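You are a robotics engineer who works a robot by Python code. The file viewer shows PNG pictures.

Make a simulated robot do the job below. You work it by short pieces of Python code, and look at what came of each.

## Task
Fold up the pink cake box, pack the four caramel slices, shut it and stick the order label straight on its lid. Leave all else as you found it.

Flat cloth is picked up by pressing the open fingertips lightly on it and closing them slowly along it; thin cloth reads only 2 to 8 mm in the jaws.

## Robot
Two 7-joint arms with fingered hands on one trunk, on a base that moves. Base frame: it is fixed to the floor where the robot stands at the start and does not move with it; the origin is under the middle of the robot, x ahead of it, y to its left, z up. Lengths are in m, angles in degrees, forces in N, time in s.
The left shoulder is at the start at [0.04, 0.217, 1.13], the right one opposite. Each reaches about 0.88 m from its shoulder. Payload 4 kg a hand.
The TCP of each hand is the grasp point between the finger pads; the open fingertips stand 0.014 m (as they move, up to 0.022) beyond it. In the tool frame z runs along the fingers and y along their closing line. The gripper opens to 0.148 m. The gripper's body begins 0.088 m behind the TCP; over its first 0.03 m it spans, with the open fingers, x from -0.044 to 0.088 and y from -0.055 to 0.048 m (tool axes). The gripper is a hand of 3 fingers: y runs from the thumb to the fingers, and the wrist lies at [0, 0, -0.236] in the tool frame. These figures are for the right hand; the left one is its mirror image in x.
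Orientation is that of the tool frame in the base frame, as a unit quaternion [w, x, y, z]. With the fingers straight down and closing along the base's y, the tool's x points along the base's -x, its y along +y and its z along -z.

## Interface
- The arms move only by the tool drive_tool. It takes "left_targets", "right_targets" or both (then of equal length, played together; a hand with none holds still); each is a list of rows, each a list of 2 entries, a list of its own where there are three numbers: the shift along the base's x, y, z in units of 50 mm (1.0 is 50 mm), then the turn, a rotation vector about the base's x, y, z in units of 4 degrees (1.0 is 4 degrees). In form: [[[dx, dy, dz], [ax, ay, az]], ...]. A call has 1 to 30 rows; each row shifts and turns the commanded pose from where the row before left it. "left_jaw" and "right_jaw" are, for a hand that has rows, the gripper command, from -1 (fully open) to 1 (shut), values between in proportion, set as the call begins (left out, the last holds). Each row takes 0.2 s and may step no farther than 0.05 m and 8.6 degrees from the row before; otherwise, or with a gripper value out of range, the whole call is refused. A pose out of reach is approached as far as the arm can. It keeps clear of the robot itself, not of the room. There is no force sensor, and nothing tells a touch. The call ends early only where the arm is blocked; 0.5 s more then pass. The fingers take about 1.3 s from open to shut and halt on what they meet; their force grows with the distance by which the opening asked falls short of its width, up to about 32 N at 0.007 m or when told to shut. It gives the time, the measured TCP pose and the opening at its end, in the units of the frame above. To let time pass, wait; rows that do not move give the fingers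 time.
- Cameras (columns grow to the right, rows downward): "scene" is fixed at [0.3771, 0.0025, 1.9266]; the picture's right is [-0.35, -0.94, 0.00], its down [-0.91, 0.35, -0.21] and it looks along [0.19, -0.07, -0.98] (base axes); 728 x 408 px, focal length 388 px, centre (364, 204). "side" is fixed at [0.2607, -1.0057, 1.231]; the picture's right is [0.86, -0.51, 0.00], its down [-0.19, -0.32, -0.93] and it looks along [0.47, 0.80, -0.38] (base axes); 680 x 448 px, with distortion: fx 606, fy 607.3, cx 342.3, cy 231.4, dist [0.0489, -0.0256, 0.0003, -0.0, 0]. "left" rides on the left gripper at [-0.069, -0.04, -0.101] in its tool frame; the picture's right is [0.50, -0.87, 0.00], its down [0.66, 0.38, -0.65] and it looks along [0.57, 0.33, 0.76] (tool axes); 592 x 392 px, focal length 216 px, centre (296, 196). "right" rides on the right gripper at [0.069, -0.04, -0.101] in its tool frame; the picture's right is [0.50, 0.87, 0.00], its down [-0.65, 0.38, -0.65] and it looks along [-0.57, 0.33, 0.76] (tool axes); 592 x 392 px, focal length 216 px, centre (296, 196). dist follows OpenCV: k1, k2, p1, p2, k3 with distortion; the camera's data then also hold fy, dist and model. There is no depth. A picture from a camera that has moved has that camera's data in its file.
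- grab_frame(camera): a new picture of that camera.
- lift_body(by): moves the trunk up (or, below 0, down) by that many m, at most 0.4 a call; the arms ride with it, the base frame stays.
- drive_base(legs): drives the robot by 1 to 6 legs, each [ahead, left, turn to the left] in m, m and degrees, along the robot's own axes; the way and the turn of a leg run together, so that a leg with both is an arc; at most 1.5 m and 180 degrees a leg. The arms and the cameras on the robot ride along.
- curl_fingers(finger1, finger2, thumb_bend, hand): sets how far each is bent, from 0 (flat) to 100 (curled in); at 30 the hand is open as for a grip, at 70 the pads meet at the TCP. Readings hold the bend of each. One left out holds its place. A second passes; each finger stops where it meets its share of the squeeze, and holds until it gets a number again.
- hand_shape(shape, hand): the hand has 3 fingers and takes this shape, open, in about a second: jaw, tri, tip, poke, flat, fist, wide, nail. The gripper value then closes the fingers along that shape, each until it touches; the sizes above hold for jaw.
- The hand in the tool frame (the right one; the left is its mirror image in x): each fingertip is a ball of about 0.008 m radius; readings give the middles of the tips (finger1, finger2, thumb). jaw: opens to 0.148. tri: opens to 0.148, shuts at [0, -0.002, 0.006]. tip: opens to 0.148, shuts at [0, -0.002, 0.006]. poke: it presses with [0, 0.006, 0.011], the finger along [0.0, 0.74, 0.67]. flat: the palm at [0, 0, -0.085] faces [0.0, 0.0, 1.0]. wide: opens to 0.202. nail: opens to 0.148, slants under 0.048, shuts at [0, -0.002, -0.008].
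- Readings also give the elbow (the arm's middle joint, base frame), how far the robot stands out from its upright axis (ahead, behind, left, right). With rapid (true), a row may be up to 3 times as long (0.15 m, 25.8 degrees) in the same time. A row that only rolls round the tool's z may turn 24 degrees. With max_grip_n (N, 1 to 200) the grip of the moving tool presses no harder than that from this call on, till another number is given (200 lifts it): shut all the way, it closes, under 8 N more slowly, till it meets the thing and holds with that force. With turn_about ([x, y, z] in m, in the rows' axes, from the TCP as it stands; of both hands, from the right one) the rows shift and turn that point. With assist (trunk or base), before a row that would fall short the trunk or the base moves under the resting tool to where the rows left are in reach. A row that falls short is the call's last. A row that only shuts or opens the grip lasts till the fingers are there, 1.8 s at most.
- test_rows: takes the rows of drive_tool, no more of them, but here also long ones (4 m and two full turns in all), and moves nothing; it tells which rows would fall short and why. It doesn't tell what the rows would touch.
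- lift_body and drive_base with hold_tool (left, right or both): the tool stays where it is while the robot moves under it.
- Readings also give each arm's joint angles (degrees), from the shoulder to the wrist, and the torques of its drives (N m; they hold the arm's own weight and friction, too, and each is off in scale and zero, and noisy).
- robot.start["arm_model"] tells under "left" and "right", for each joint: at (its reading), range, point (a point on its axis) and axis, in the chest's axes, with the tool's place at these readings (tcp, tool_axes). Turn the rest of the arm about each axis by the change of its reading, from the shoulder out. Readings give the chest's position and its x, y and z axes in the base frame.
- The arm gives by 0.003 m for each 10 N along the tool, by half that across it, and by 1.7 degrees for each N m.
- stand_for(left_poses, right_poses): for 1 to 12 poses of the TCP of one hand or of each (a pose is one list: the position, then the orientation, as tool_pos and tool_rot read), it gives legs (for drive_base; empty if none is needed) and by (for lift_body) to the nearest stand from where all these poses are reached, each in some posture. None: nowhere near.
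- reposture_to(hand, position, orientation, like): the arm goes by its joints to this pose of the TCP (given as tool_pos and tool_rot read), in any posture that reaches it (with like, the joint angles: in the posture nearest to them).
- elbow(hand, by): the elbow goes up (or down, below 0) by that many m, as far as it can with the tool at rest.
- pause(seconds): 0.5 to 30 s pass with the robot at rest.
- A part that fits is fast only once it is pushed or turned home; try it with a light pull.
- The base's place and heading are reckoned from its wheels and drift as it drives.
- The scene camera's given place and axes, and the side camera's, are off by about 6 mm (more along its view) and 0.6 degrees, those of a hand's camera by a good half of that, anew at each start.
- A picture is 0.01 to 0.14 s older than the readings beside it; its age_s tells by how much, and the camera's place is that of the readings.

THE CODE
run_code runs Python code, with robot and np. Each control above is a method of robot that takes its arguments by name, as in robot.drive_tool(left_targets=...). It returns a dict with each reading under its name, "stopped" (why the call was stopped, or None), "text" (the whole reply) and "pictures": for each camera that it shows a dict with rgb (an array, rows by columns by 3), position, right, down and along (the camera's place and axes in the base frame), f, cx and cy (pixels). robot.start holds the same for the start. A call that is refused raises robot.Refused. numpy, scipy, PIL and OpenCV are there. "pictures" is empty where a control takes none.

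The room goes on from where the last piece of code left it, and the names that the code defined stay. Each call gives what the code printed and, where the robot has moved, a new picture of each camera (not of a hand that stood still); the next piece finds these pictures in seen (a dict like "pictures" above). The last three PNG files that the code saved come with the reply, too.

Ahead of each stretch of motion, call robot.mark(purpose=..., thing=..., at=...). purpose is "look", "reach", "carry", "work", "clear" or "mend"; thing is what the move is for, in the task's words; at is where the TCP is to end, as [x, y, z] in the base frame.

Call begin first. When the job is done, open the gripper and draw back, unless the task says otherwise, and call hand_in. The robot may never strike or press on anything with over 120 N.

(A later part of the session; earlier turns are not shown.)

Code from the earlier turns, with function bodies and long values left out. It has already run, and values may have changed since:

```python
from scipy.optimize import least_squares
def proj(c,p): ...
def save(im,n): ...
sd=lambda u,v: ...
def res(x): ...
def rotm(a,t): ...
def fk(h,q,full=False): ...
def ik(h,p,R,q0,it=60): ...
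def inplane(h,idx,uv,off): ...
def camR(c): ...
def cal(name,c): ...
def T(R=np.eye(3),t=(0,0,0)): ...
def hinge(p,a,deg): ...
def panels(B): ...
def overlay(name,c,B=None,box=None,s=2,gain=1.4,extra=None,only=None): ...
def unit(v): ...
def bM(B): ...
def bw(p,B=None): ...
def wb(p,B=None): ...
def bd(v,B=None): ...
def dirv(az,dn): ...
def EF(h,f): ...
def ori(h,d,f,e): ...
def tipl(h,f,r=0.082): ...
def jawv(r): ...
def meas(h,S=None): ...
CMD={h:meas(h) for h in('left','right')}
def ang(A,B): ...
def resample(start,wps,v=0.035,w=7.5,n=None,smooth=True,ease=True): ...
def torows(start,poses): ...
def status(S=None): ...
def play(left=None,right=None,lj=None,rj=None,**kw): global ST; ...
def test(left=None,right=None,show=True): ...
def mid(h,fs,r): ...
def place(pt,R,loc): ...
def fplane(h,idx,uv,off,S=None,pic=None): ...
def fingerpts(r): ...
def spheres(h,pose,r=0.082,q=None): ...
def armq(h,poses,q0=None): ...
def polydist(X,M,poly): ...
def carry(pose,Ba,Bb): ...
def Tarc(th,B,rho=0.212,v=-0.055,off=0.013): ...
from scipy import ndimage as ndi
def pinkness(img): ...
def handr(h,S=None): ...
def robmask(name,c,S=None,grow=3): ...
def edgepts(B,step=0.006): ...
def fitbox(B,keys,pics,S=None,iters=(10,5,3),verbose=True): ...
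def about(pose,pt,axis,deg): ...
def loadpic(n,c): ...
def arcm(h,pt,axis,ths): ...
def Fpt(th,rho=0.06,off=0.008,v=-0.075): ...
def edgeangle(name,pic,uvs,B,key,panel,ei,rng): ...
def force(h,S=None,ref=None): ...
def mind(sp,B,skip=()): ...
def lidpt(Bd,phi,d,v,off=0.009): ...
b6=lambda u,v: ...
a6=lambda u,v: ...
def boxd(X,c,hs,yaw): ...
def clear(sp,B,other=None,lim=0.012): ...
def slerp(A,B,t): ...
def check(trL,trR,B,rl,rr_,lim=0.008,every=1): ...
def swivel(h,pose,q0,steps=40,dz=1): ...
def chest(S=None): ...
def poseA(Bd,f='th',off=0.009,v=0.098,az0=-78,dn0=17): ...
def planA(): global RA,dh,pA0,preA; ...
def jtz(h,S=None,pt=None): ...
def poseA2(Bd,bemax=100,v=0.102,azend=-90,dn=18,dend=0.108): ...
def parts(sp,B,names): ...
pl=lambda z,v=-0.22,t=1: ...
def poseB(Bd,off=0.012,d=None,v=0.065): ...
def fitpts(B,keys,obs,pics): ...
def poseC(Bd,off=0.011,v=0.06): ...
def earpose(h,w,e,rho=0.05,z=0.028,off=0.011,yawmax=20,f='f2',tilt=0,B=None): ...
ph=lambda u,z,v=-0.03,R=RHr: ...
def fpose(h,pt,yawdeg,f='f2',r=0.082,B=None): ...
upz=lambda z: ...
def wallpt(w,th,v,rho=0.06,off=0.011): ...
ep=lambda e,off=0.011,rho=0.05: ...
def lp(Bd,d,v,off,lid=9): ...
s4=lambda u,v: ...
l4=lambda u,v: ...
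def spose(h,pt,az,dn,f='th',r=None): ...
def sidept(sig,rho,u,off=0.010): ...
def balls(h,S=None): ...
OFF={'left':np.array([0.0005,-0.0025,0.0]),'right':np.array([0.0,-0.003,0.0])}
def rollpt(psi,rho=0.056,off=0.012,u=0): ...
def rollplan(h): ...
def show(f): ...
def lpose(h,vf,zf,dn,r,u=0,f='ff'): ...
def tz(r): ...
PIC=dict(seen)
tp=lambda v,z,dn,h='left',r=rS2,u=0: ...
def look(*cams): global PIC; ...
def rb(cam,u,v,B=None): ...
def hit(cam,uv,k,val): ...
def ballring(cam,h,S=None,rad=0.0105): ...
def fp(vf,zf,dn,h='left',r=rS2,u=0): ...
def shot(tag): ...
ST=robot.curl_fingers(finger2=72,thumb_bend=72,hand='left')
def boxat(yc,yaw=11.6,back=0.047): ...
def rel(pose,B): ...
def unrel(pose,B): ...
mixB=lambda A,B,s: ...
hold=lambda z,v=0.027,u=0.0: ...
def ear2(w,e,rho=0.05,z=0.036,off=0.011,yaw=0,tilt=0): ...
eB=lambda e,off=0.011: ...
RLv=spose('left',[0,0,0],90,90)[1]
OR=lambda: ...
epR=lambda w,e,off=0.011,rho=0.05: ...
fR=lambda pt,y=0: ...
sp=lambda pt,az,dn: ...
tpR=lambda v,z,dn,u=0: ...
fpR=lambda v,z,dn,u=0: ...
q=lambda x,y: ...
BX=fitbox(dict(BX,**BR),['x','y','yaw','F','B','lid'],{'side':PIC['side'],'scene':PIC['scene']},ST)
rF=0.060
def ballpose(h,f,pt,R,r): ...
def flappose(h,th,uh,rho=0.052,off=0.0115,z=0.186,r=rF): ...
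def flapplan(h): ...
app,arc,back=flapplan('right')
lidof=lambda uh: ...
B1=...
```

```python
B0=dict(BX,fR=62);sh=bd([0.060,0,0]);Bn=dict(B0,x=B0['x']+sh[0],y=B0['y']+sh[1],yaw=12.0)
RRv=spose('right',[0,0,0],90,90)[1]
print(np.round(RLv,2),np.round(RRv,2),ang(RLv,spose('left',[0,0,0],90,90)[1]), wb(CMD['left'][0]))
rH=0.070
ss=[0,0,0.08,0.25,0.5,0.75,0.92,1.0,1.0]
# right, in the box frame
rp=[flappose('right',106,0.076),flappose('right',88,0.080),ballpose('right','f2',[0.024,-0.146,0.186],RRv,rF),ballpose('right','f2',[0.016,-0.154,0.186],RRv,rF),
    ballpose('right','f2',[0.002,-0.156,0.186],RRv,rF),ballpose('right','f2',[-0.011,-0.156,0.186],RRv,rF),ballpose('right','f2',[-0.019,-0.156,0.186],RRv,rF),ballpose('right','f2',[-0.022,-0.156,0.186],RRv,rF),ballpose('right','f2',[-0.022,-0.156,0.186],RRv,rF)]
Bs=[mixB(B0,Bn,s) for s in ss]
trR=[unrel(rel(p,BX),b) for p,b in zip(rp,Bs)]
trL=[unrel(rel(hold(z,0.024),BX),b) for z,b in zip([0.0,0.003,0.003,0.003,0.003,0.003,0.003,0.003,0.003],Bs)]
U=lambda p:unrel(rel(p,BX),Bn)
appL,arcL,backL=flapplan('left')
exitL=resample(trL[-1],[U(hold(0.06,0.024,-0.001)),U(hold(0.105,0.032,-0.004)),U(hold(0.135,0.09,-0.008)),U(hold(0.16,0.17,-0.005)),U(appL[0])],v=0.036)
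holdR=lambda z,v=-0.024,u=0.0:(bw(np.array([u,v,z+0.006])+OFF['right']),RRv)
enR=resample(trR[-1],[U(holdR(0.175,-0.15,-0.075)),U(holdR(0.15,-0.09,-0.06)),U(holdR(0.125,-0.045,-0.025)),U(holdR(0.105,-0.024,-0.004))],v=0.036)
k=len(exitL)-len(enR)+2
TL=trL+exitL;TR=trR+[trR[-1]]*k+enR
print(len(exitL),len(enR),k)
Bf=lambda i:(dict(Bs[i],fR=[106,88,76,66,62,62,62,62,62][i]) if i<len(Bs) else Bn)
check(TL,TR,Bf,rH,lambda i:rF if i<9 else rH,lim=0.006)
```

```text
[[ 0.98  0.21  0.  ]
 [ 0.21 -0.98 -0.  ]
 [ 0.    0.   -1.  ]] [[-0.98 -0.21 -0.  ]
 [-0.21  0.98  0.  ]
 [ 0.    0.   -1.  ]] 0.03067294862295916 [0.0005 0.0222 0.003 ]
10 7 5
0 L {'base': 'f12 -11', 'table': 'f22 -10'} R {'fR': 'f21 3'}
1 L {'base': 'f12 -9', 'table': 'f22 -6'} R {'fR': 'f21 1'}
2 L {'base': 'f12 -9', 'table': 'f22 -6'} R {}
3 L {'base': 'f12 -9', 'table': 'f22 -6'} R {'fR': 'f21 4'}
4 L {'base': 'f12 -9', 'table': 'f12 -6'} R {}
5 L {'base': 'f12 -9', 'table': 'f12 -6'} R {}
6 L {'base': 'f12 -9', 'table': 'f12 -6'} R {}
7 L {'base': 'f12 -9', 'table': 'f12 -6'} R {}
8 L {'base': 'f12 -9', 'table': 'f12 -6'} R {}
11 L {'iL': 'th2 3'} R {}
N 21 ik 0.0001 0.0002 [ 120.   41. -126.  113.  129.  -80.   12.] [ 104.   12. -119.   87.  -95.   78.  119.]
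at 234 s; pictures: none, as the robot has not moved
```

```python
exitL=resample(trL[-1],[U(hold(0.06,0.024,-0.001)),U(hold(0.112,0.025,-0.003)),U(hold(0.14,0.085,-0.008)),U(hold(0.16,0.17,-0.005)),U(appL[0])],v=0.036)
robot.mark(purpose='carry',thing='pink cake box (slide it fully onto the table)',at=trL[-1][0].tolist())
ok=play(left=trL,right=trR)
look('scene','side','right')
B2=fitbox(dict(Bn,B=84,lid=8),['x','y','yaw','lid','fR'],PIC,ST)
print('planned',Bn['x'],Bn['y'])
save(overlay('side',PIC['side'],B2,box=(120,40,460,400),s=3,gain=1.6),'o_side.png')
save(overlay('right',PIC['right'],B2,s=2,gain=1.6),'o_r.png')
status()
```

```text
{'x': (0.5549, 0.0002), 'y': (-0.2959, 0.0002), 'yaw': (15.4, 0.1), 'lid': (6.0, 0.1), 'fR': (59.0, 1.2)} [198, 213, 96] med 0.48
planned 0.5767897438077241 -0.2903781782066606
t 236.0 stopped: None
left pos [ 0.5693 -0.268   0.8383] err mm [-2.5 -1.1  9.3] deg 1.1 open 0.1084 bend [40.0, 45.0, 41.0] 
   q [96.2, 7.2, -124.1, 87.1, 116.5, -66.0, 20.4] tq [12.82, 1.4, 0.03, -1.74, -0.76, -0.48, 0.15] 
   tips(box) [[0.0018, -0.0086, 0.0116], [0.1014, -0.0068, 0.0117], [0.0572, 0.0909, 0.0101]]
right pos [ 0.5406 -0.4901  1.0133] err mm [-3.1  3.1  0.3] deg 0.1 open 0.1049 bend [42.0, 42.0, 42.0] 
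   q [118.8, 36.9, -123.6, 103.6, -94.8, 84.0, 105.3] tq [16.91, -1.4, 6.08, -1.45, -0.12, 0.18, -0.06] 
   tips(box) [[-0.0696, -0.1581, 0.1881], [0.0349, -0.1576, 0.1875], [-0.0172, -0.2481, 0.1868]]
at 236 s; pictures: scene, right, left, side, o_side.png, o_r.png
```

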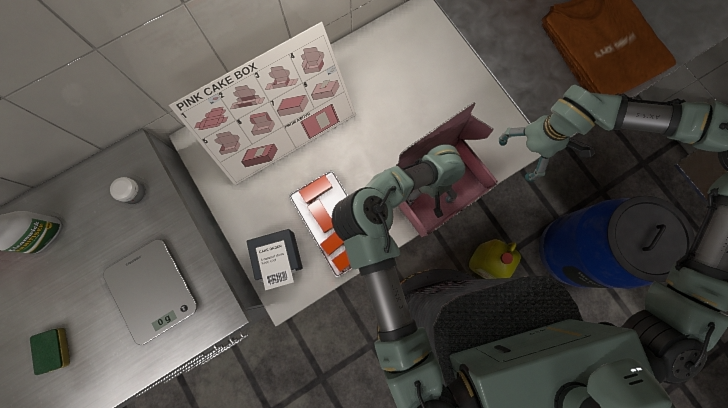

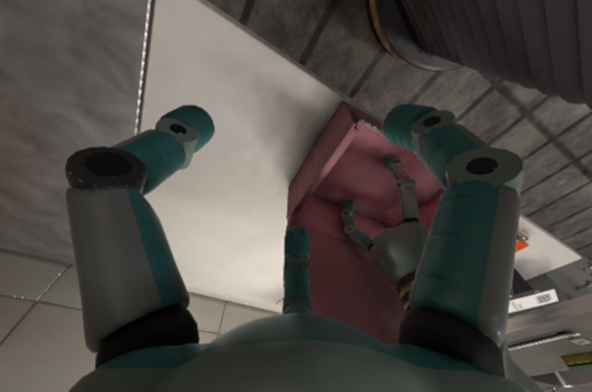

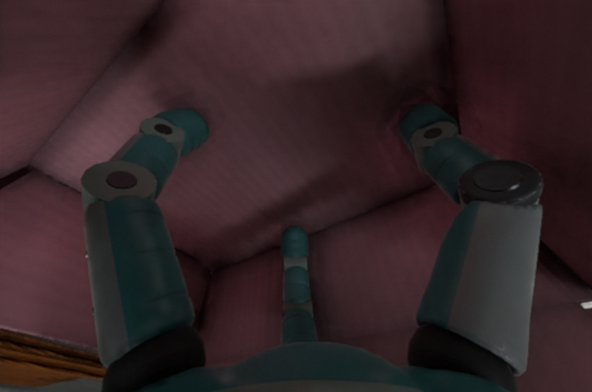

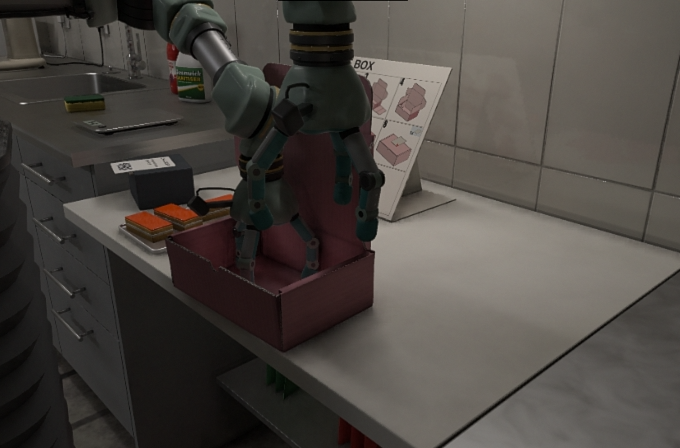

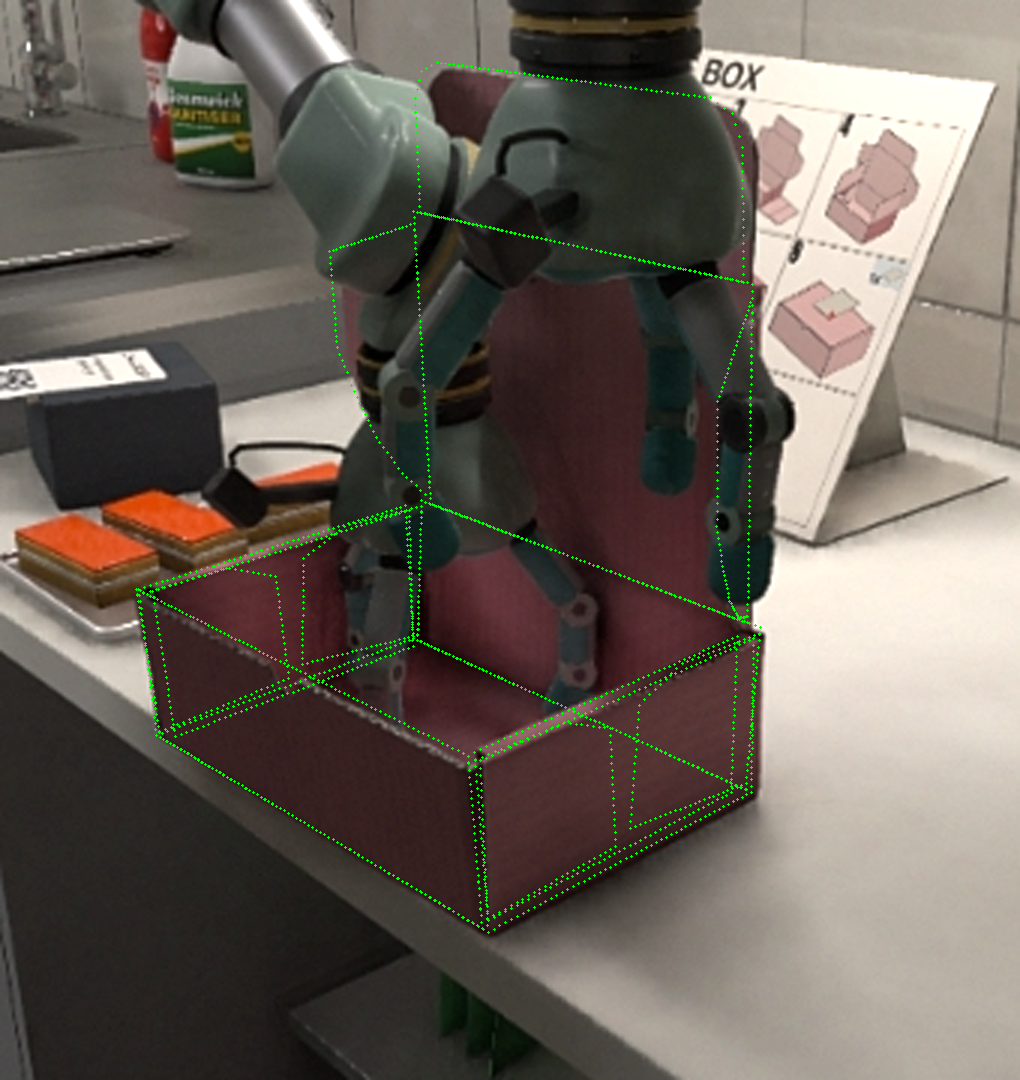

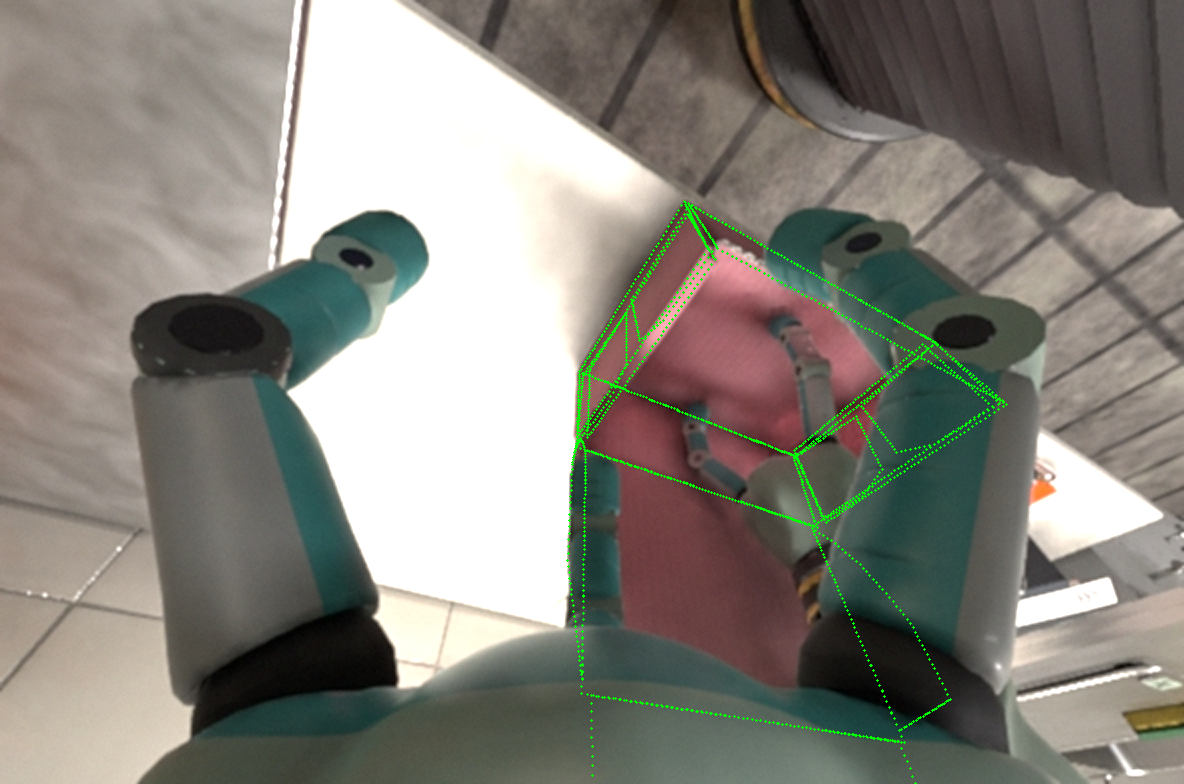

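```python
s2=bd([0.052,0,0]);Bn2=dict(B2,x=B0['x']+s2[0],y=B0['y']+s2[1]-0.002,yaw=14.5,lid=6,B=84)
Rk=lambda p:(unrel(rel(p,BX),Bn2)[0],p[1])   # shift only, keep the hand's heading
w0=(CMD['left'][0]+[0,0,0.018],CMD['left'][1])
exitL=[w0]+resample(w0,[Rk(hold(0.06,0.024,-0.003)),Rk(hold(0.112,0.025,-0.010)),Rk(hold(0.14,0.085,-0.016)),Rk(hold(0.16,0.17,-0.014)),Rk(appL[0])],v=0.036)
enR=resample(CMD['right'],[Rk(holdR(0.175,-0.15,-0.075)),Rk(holdR(0.15,-0.09,-0.062)),Rk(holdR(0.125,-0.045,-0.03)),Rk(holdR(0.105,-0.026,-0.012))],v=0.036)
k=len(exitL)-len(enR)+2;TR=[CMD['right']]*k+enR
check(exitL,TR,Bn2,rF,rH,lim=0.006)
robot.mark(purpose='reach',thing='left side flap of the lid (right hand takes over holding the box)',at=exitL[-1][0].tolist())
ok=play(left=exitL,right=TR,lj=jawv(rF),rj=jawv(rH))
look()
B2=fitbox(Bn2,['x','y','yaw','lid','B','fR','fL'],PIC,ST)
save(overlay('side',PIC['side'],B2,box=(120,40,460,400),s=3,gain=1.6),'o_side.png')
save(overlay('right',PIC['right'],B2,s=2,gain=1.6),'o_r.png')
save(overlay('left',PIC['left'],B2,s=2,gain=1.6),'o_l.png')
status()
```

```text
N 13 ik 0.0 0.0 [ 121.   41. -127.  117.  127.  -79.   15.] [ 104.   14. -119.   91.  -97.   77.  122.]
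{'x': (0.557, 0.0002), 'y': (-0.2967, 0.0002), 'yaw': (15.3, 0.1), 'lid': (6.5, 0.6), 'B': (83.6, 0.4), 'fR': (56.0, 1.6), 'fL': (1.8, 0.8)} [178, 286, 166, 48] med 0.74
t 240.0 stopped: None
left pos [ 0.5155 -0.0622  0.998 ] err mm [-1.5  1.   1. ] deg 0.3 open 0.1006 bend [42.0, 42.0, 43.0] 
   q [122.3, 41.1, -127.2, 119.5, 127.1, -78.6, 16.7] tq [15.37, -3.69, 4.84, -1.71, 0.23, -0.31, -0.06] 
   tips(box) [[-0.0042, 0.2059, 0.1722], [0.0998, 0.2066, 0.1725], [0.0479, 0.2956, 0.1718]]
right pos [ 0.5638 -0.322   0.9303] err mm [-3.   3.6 -0.7] deg 0.1 open 0.1218 bend [37.0, 37.0, 37.0] 
   q [104.9, 13.8, -118.3, 93.9, -97.8, 76.8, 124.9] tq [18.95, 1.44, 6.22, -0.87, -0.02, 0.1, -0.11] 
   tips(box) [[-0.0195, 0.0064, 0.1048], [0.1018, 0.0065, 0.1044], [0.0409, -0.0985, 0.1043]]
at 240 s; pictures: scene, right, left, side, o_side.png, o_r.png, o_l.png
```

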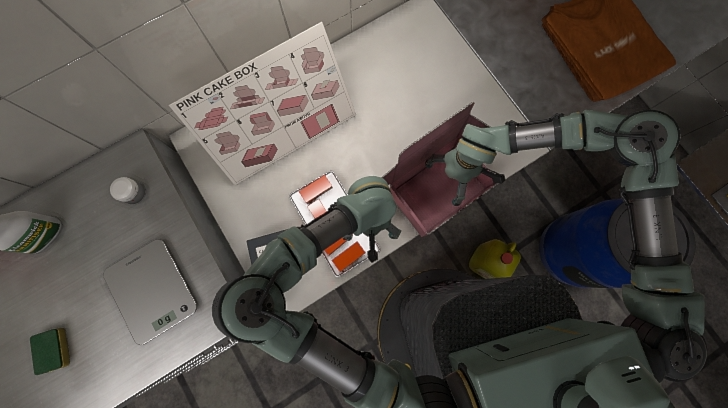

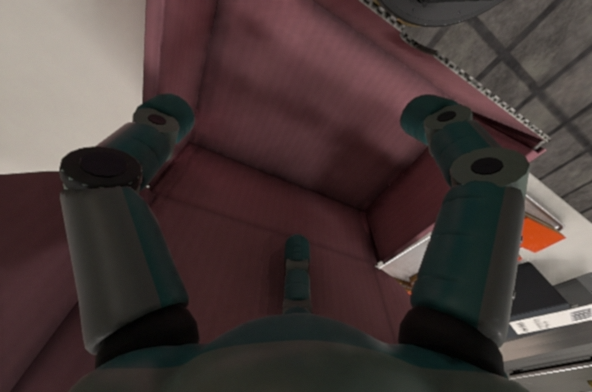

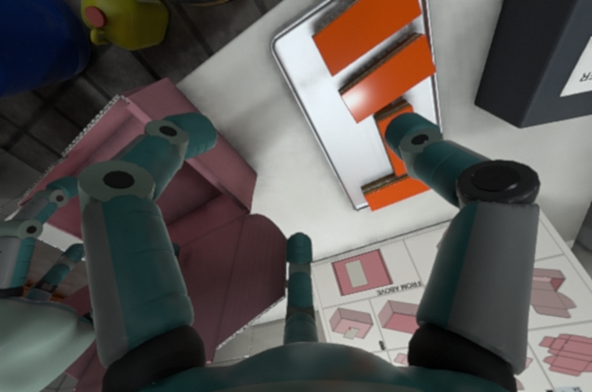

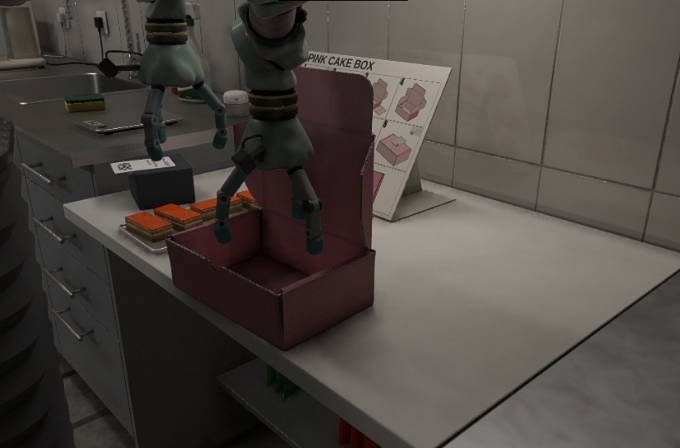

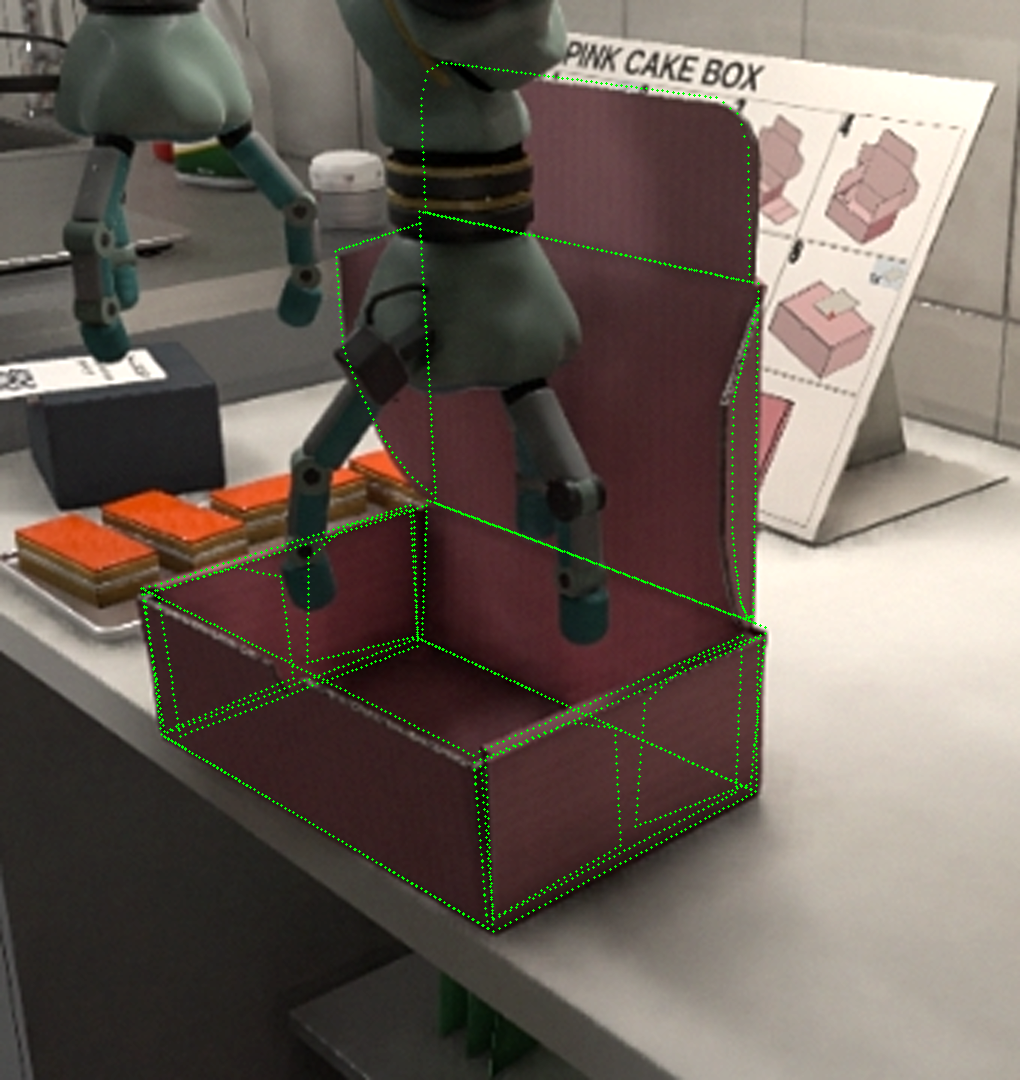

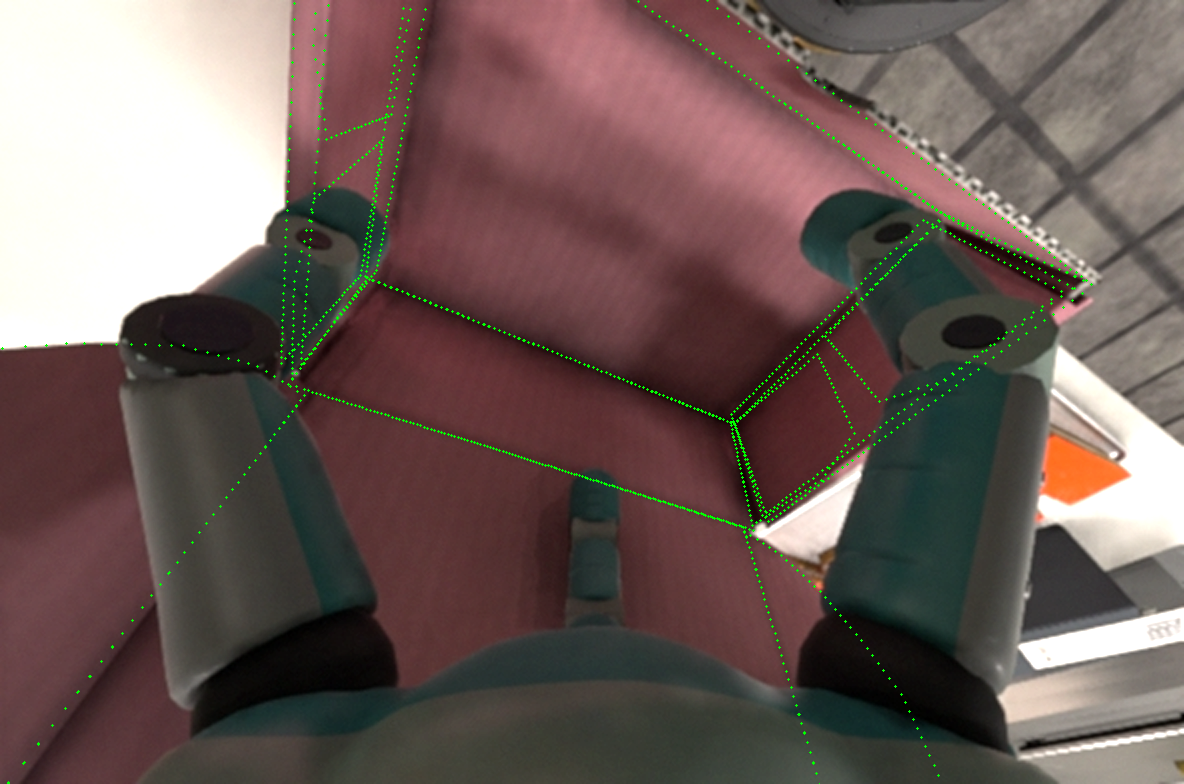

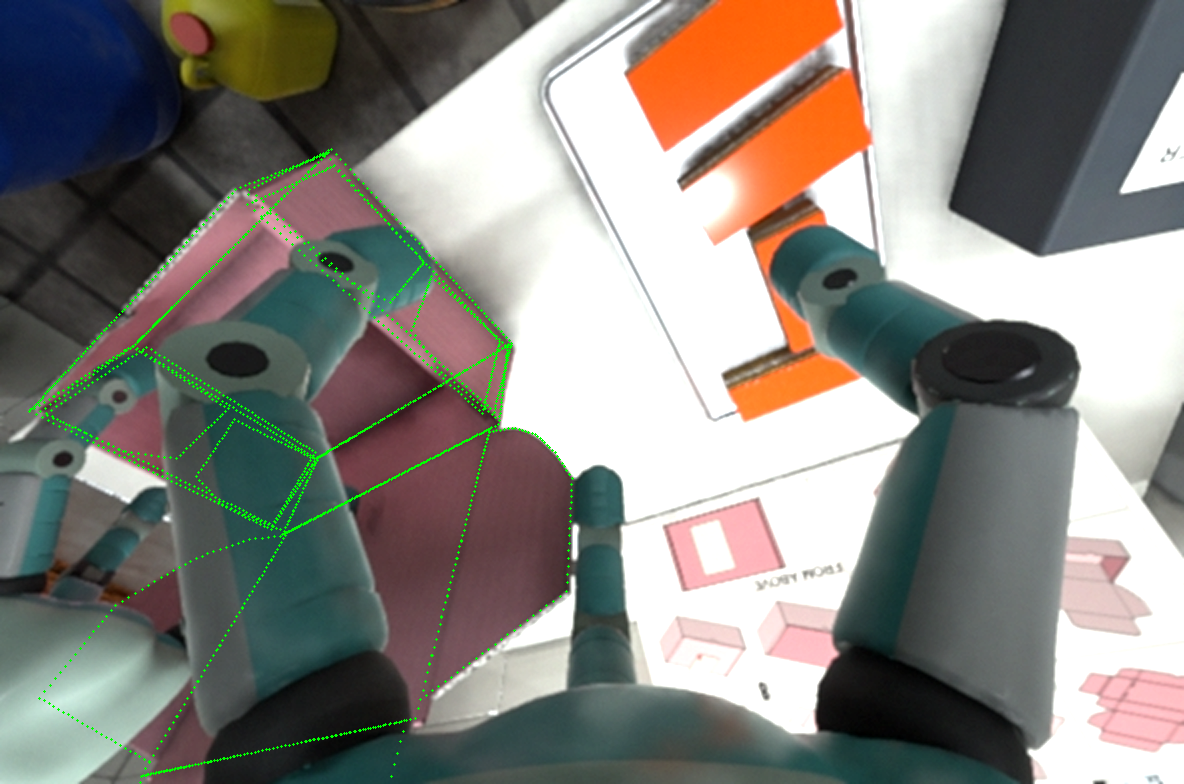

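```python
PICtray=dict(PIC);STtray=ST
BX=dict(B2,fR=60,fL=1);Bold=dict(BX)
sh=bd([0.020,0,0]);Bn=dict(BX,x=BX['x']+sh[0],y=BX['y']+sh[1])
RRv=spose('right',[0,0,0],90,90)[1];RLv=spose('left',[0,0,0],90,90)[1]
trR=resample(CMD['right'],[holdR(0.06,-0.028,0.0),holdR(0.028,-0.028,0.003),holdR(0.02,-0.028,0.016),holdR(0.018,-0.028,0.026),holdR(0.012,-0.028,0.0245),holdR(0.0,-0.028,0.0235)],v=0.022)
BX=Bn
appL,arcL,backL=flapplan('left')
trL=resample(CMD['left'],appL[1:],n=len(trR)+1)
check(trL,trR,lambda i:Bold if i<5 else Bn,rF,rH,lim=0.005)
robot.mark(purpose='reach',thing='left side flap of the lid (right hand holds the box down)',at=trL[-1][0].tolist())
ok=play(left=trL,right=trR)
look()
B2=fitbox(Bn,['x','y','yaw','lid','B','fL'],PIC,ST);print(Bn['x'],Bn['y'])
save(overlay('side',PIC['side'],B2,box=(120,40,460,400),s=3,gain=1.6),'o_side.png')
save(overlay('left',PIC['left'],B2,s=2,gain=1.6),'o_l.png')
BX=B2;status()
```

```text
1 L {} R {'iR': 'th2 1'}
2 L {} R {'iR': 'th1 -0'}
3 L {} R {'B': 'f22 3', 'iR': 'th1 -0'}
4 L {} R {'B': 'f22 -8', 'lid': 'f20 5', 'iR': 'th1 -0'}
5 L {} R {'base': 'f12 -2', 'B': 'f22 4', 'iR': 'th1 -0', 'table': 'f12 0'}
6 L {} R {'base': 'f12 -11', 'B': 'f22 1', 'iR': 'th1 -0', 'table': 'f12 -10'}
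7 L {} R {'base': 'f12 -11', 'B': 'f22 1', 'iR': 'th1 -0', 'table': 'f12 -10'}
N 8 ik 0.0002 0.0002 [ 119.   34. -125.  103.  134.  -81.   11.] [  92.   10. -122.   80. -101.   70.  118.]
{'x': (0.5714, 0.0001), 'y': (-0.2896, 0.0001), 'yaw': (14.1, 0.1), 'lid': (6.6, 0.5), 'B': (83.7, 0.4), 'fL': (4.0, 0.5)} [230, 295, 170, 19] med 0.62
0.5762757643883754 -0.29138714786045994
t 242.9 stopped: None
left pos [ 0.5735 -0.081   1.0147] err mm [-1.5  3.9  1.7] deg 0.3 open 0.1006 bend [42.0, 42.0, 43.0] 
   q [118.3, 35.6, -122.7, 103.6, 134.1, -84.1, 12.4] tq [15.99, -2.67, 6.11, -1.76, 0.24, -0.33, -0.04] 
   tips(box) [[0.0016, 0.1709, 0.189], [0.1056, 0.1732, 0.1892], [0.0524, 0.2615, 0.1884]]
right pos [ 0.588  -0.3163  0.8382] err mm [-2.   4.5 12.2] deg 0.7 open 0.1248 bend [36.0, 37.0, 37.0] 
   q [94.0, 9.7, -121.7, 81.9, -99.8, 69.8, 118.7] tq [9.4, 0.37, 0.32, -1.48, -1.04, -1.29, 0.08] 
   tips(box) [[-0.0521, 0.0037, 0.0126], [0.0679, 0.0063, 0.0113], [0.0118, -0.1001, 0.0115]]
at 243 s; pictures: scene, right, left, side, o_side.png, o_l.png
```

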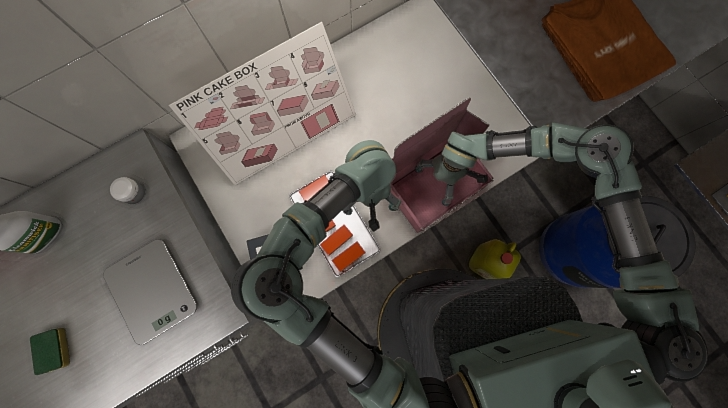

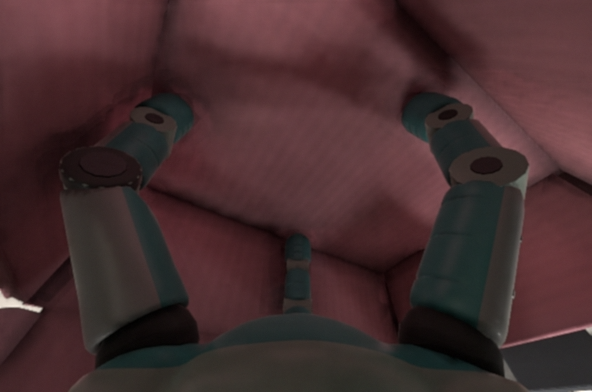

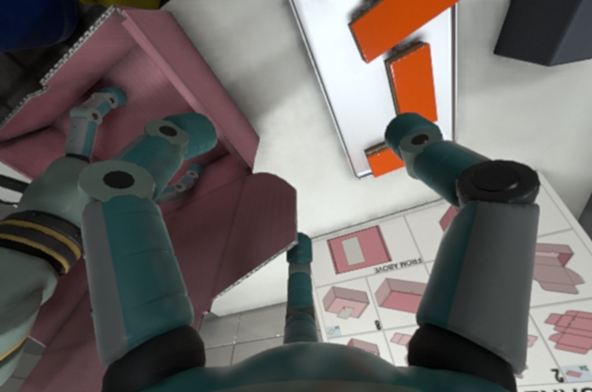

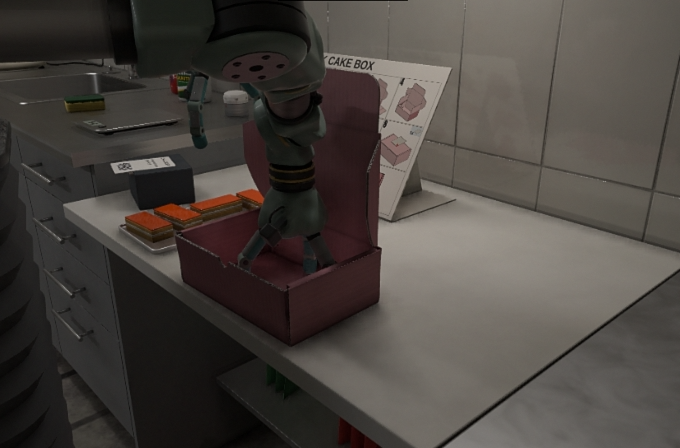

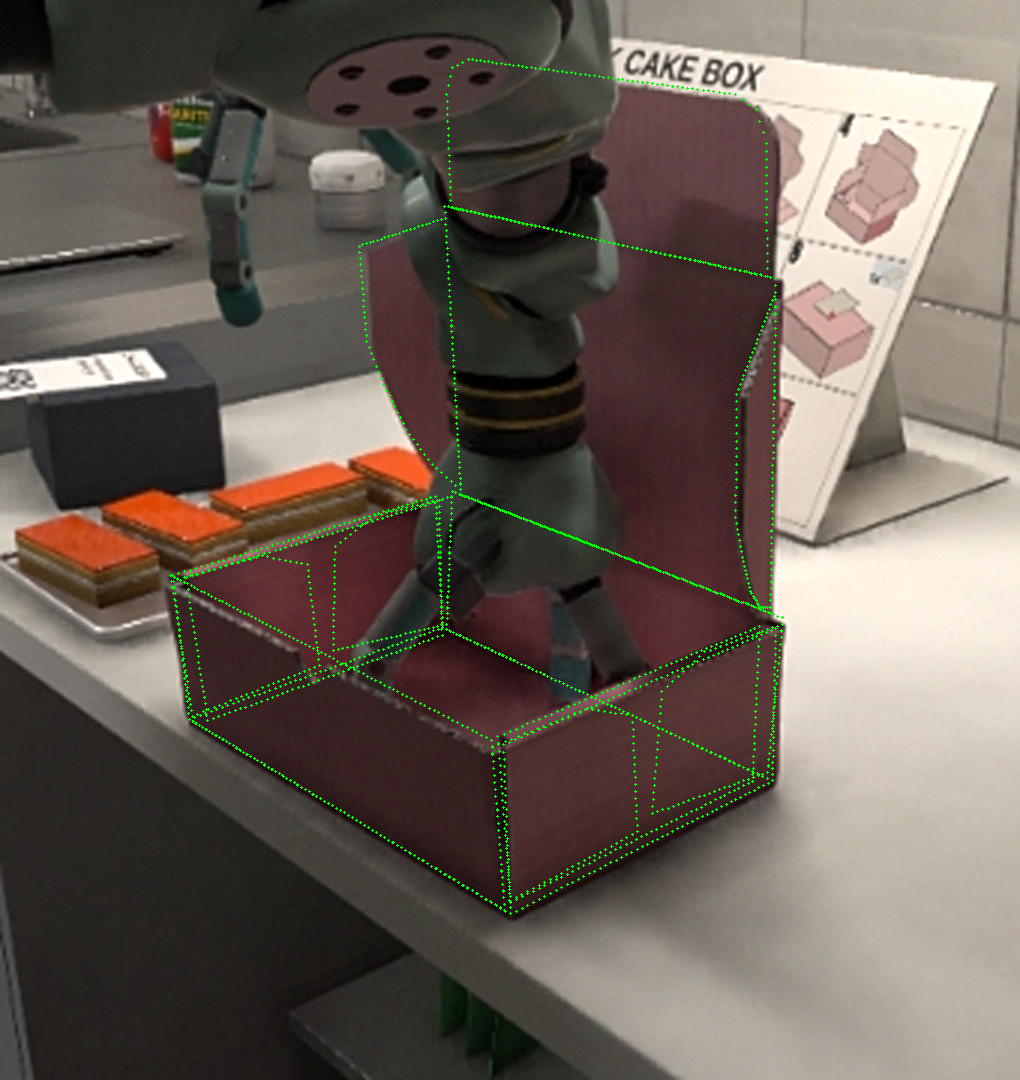

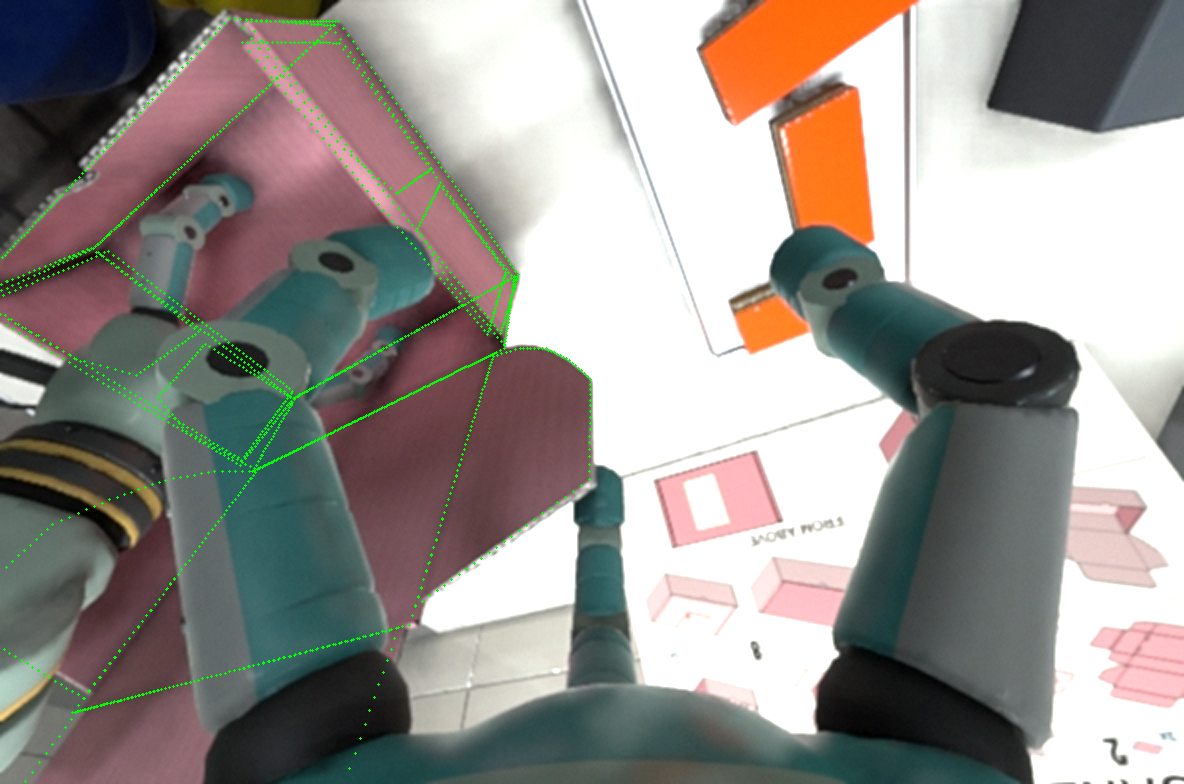

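```python
PICtray2=dict(PIC)
RLv=spose('left',[0,0,0],90,90)[1];RRv=spose('right',[0,0,0],90,90)[1]
OFF['left']=np.array([0.003,-0.002,-0.001])
appL,arcL,backL=flapplan('left')
OFF['left']=np.zeros(3)
check(arcL,None,None,rF,rH,lim=0.005)
robot.mark(purpose='work',thing='left side flap of the cake box lid',at=arcL[-1][0].tolist())
ok=play(left=arcL)
look()
save(overlay('left',PIC['left'],dict(BX,fL=120,lid=11),s=2,gain=1.6,only=['lid','fL','tuck','oL']),'o_l.png')
status()
```

```text
N 10 ik 0.0002 0.0002 [ 119.   24. -121.  112.  132.  -77.   27.] [  94.   10. -122.   81.  -99.   70.  117.]
t 245.4 stopped: None
left pos [ 0.5071 -0.1697  1.0132] err mm [-2.3  1.9  1.2] deg 0.3 open 0.1011 bend [42.0, 43.0, 43.0] 
   q [119.9, 25.6, -120.3, 114.1, 131.7, -77.2, 28.0] tq [14.85, -1.63, 6.0, -1.84, -0.1, 0.12, -0.13] 
   tips(box) [[-0.0849, 0.1019, 0.1874], [0.0166, 0.1023, 0.187], [-0.0328, 0.1917, 0.187]]
right pos [ 0.5878 -0.3166  0.8377] err mm [-2.2  4.2 11.7] deg 0.6 open 0.1229 bend [36.0, 37.0, 37.0] 
   q [94.0, 9.5, -121.9, 81.9, -100.0, 70.0, 118.6] tq [9.76, 0.28, 1.24, -1.3, -0.96, -1.19, 0.2] 
   tips(box) [[-0.0526, 0.0034, 0.0136], [0.0687, 0.0067, 0.0124], [0.0118, -0.1004, 0.0114]]
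at 245 s; pictures: scene, left, side, o_l.png
```

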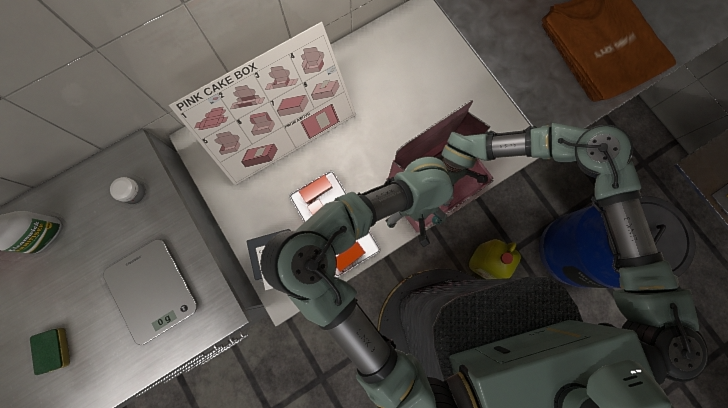

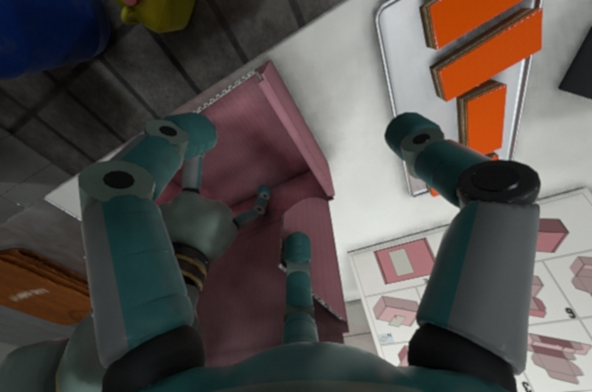

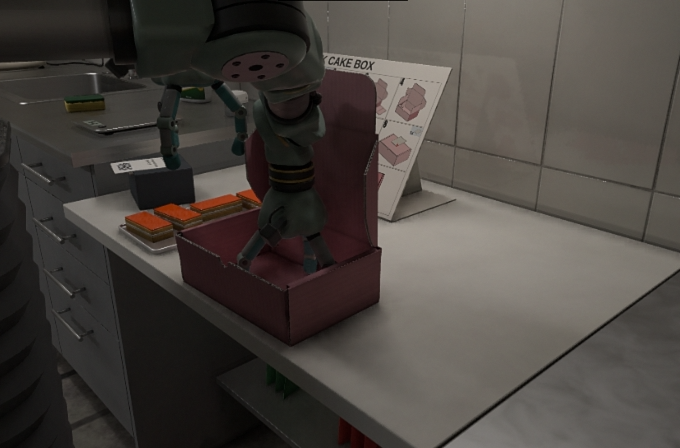

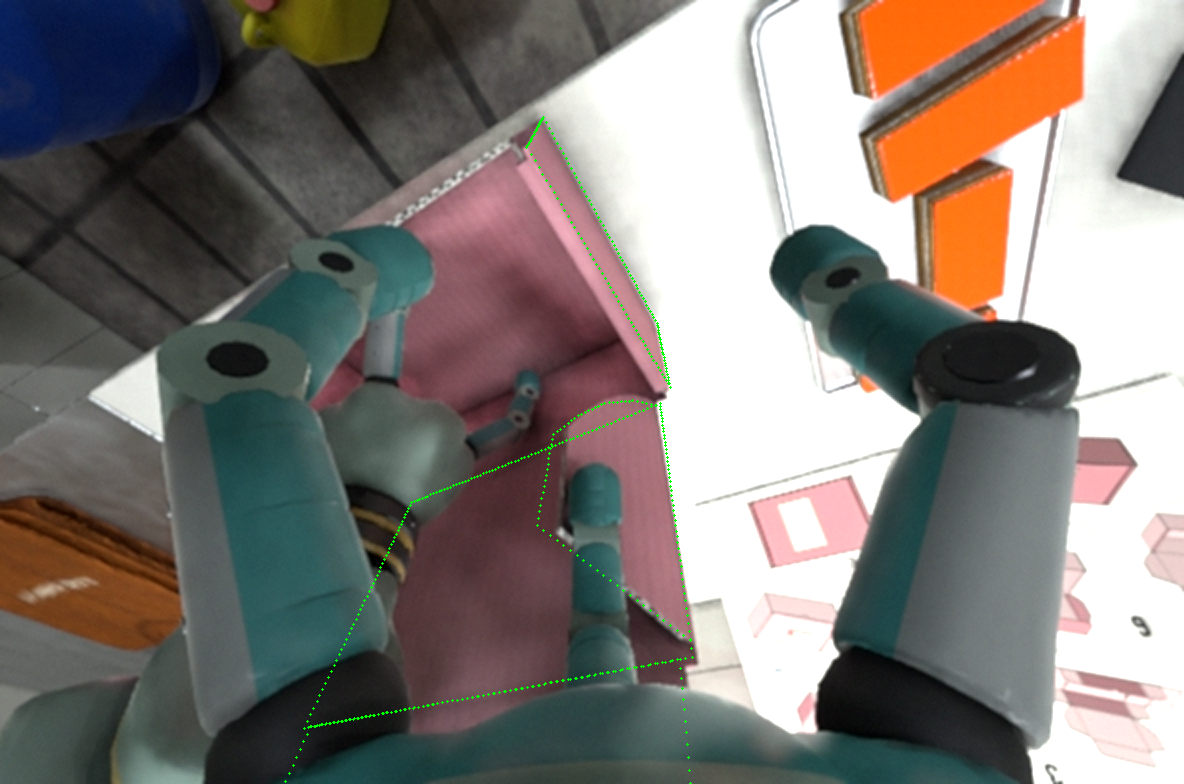

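```python
B1=fitpts(dict(BX,fL=112,lid=11),['lid','fL'],[('left','fL',5,(557/2,533/2)),('left','lid',2,(696/2,662/2))],PIC)
PICtray3=dict(PIC)
def orange(rgb):
    a=rgb.astype(float);r,g,b=a[...,0],a[...,1],a[...,2]
    return (r>95)&(g<0.52*r)&(b<0.42*g+0.12*r)&(g>0.15*r)
def rect(s,L,Wd,z):
    c,sn=np.cos(np.radians(s[2])),np.sin(np.radians(s[2]))
    return np.array([[s[0]+c*a-sn*b,s[1]+sn*a+c*b,z] for a,b in((-Wd/2,-L/2),(Wd/2,-L/2),(Wd/2,L/2),(-Wd/2,L/2))])
def fitslices(SL,dims,views,free=True):
    data=[]
    for n,c in views:
        c=cal(n,c);m=ndi.binary_closing(ndi.binary_opening(orange(c['rgb'])),iterations=1)
        sdf=ndi.gaussian_filter(np.where(m,-(ndi.distance_transform_edt(m)-.5),ndi.distance_transform_edt(~m)-.5),0.6);data.append((c,sdf))
    t=np.linspace(0.1,0.9,9)[:,None]
    def pts(x):
        d=x[-3:] if free else dims
        return np.concatenate([a+(b-a)*t for s in x[:3*len(SL)].reshape(-1,3) for q in[rect(s,*d)] for a,b in zip(q,np.roll(q,-1,0))])
    x=np.r_[np.ravel(SL),dims];sc=np.r_[np.tile([.001,.001,1],len(SL)),.001,.001,.001]
    for lim in(9,5,3,2):
        X=pts(x);sel=[]
        for c,sdf in data:
            uv=proj(c,X);hh,ww=sdf.shape;i=np.where((uv[:,0]>3)&(uv[:,0]<ww-3)&(uv[:,1]>3)&(uv[:,1]<hh-3)&((X-c['position'])@c['along']>0.02))[0]
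            U=uv[i].astype(int);sel.append(i[abs(sdf[U[:,1],U[:,0]])<lim])
        def f(d):
            Xn=pts(x+d*sc);r=[d*0.02]
            for (c,sdf),i in zip(data,sel):
                uv=proj(c,Xn[i])-.5;r.append(ndi.map_coordinates(sdf,[uv[:,1],uv[:,0]],order=1,mode='nearest'))
            return np.concatenate(r)
        s=least_squares(f,np.zeros(len(x)),loss='cauchy',f_scale=lim/3,jac=lambda d:np.array([(f(d+e*.3)-f(d-e*.3))/.6 for e in np.eye(len(d))]).T,max_nfev=25);x=x+s.x*sc
    print(x[:-3].reshape(-1,3).round(4),x[-3:].round(4),[len(i) for i in sel],np.median(abs(s.fun)).round(2))
    return x[:-3].reshape(-1,3),x[-3:]
views=[('left',PICtray['left']),('left',PICtray2['left']),('left',PICtray3['left']),('scene',PICtray2['scene']),('scene',PICtray['scene']),('side',PICtray['side'])]
SL,DM=fitslices([[0.469,0.015,16],[0.524,0.031,19],[0.60,0.048,102],[0.675,0.03,12]],[0.088,0.039,0.846],views)
E=np.concatenate([rect(s,*DM) for s in SL])
ims=[overlay(n,c,None,box=b,s=s_,gain=1.0,extra=E) for (n,c),b,s_ in zip([views[0],views[1],views[2]],[(260,0,480,220),(300,0,520,220),(370,0,590,220)],[2,2,2])]
save(np.hstack(ims),'a.png')
save(overlay('side',PICtray['side'],None,box=(110,170,290,260),s=6,gain=1.5,extra=E),'b.png')
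save(overlay('scene',PICtray2['scene'],None,box=(280,160,400,290),s=6,gain=1.0,extra=E),'c.png')
```

```text
{'lid': 8.2, 'fL': 113.6} res [-0.8 -1.   2.   1.2]
[[  0.4684   0.0158  18.3251]
 [  0.5246   0.0326  19.846 ]
 [  0.6034   0.0488 102.9941]
 [  0.6837   0.0398  12.3191]] [0.0867 0.0388 0.8451] [83, 61, 88, 76, 47, 113] 0.46
at 245 s; pictures: a.png, b.png, c.png
```

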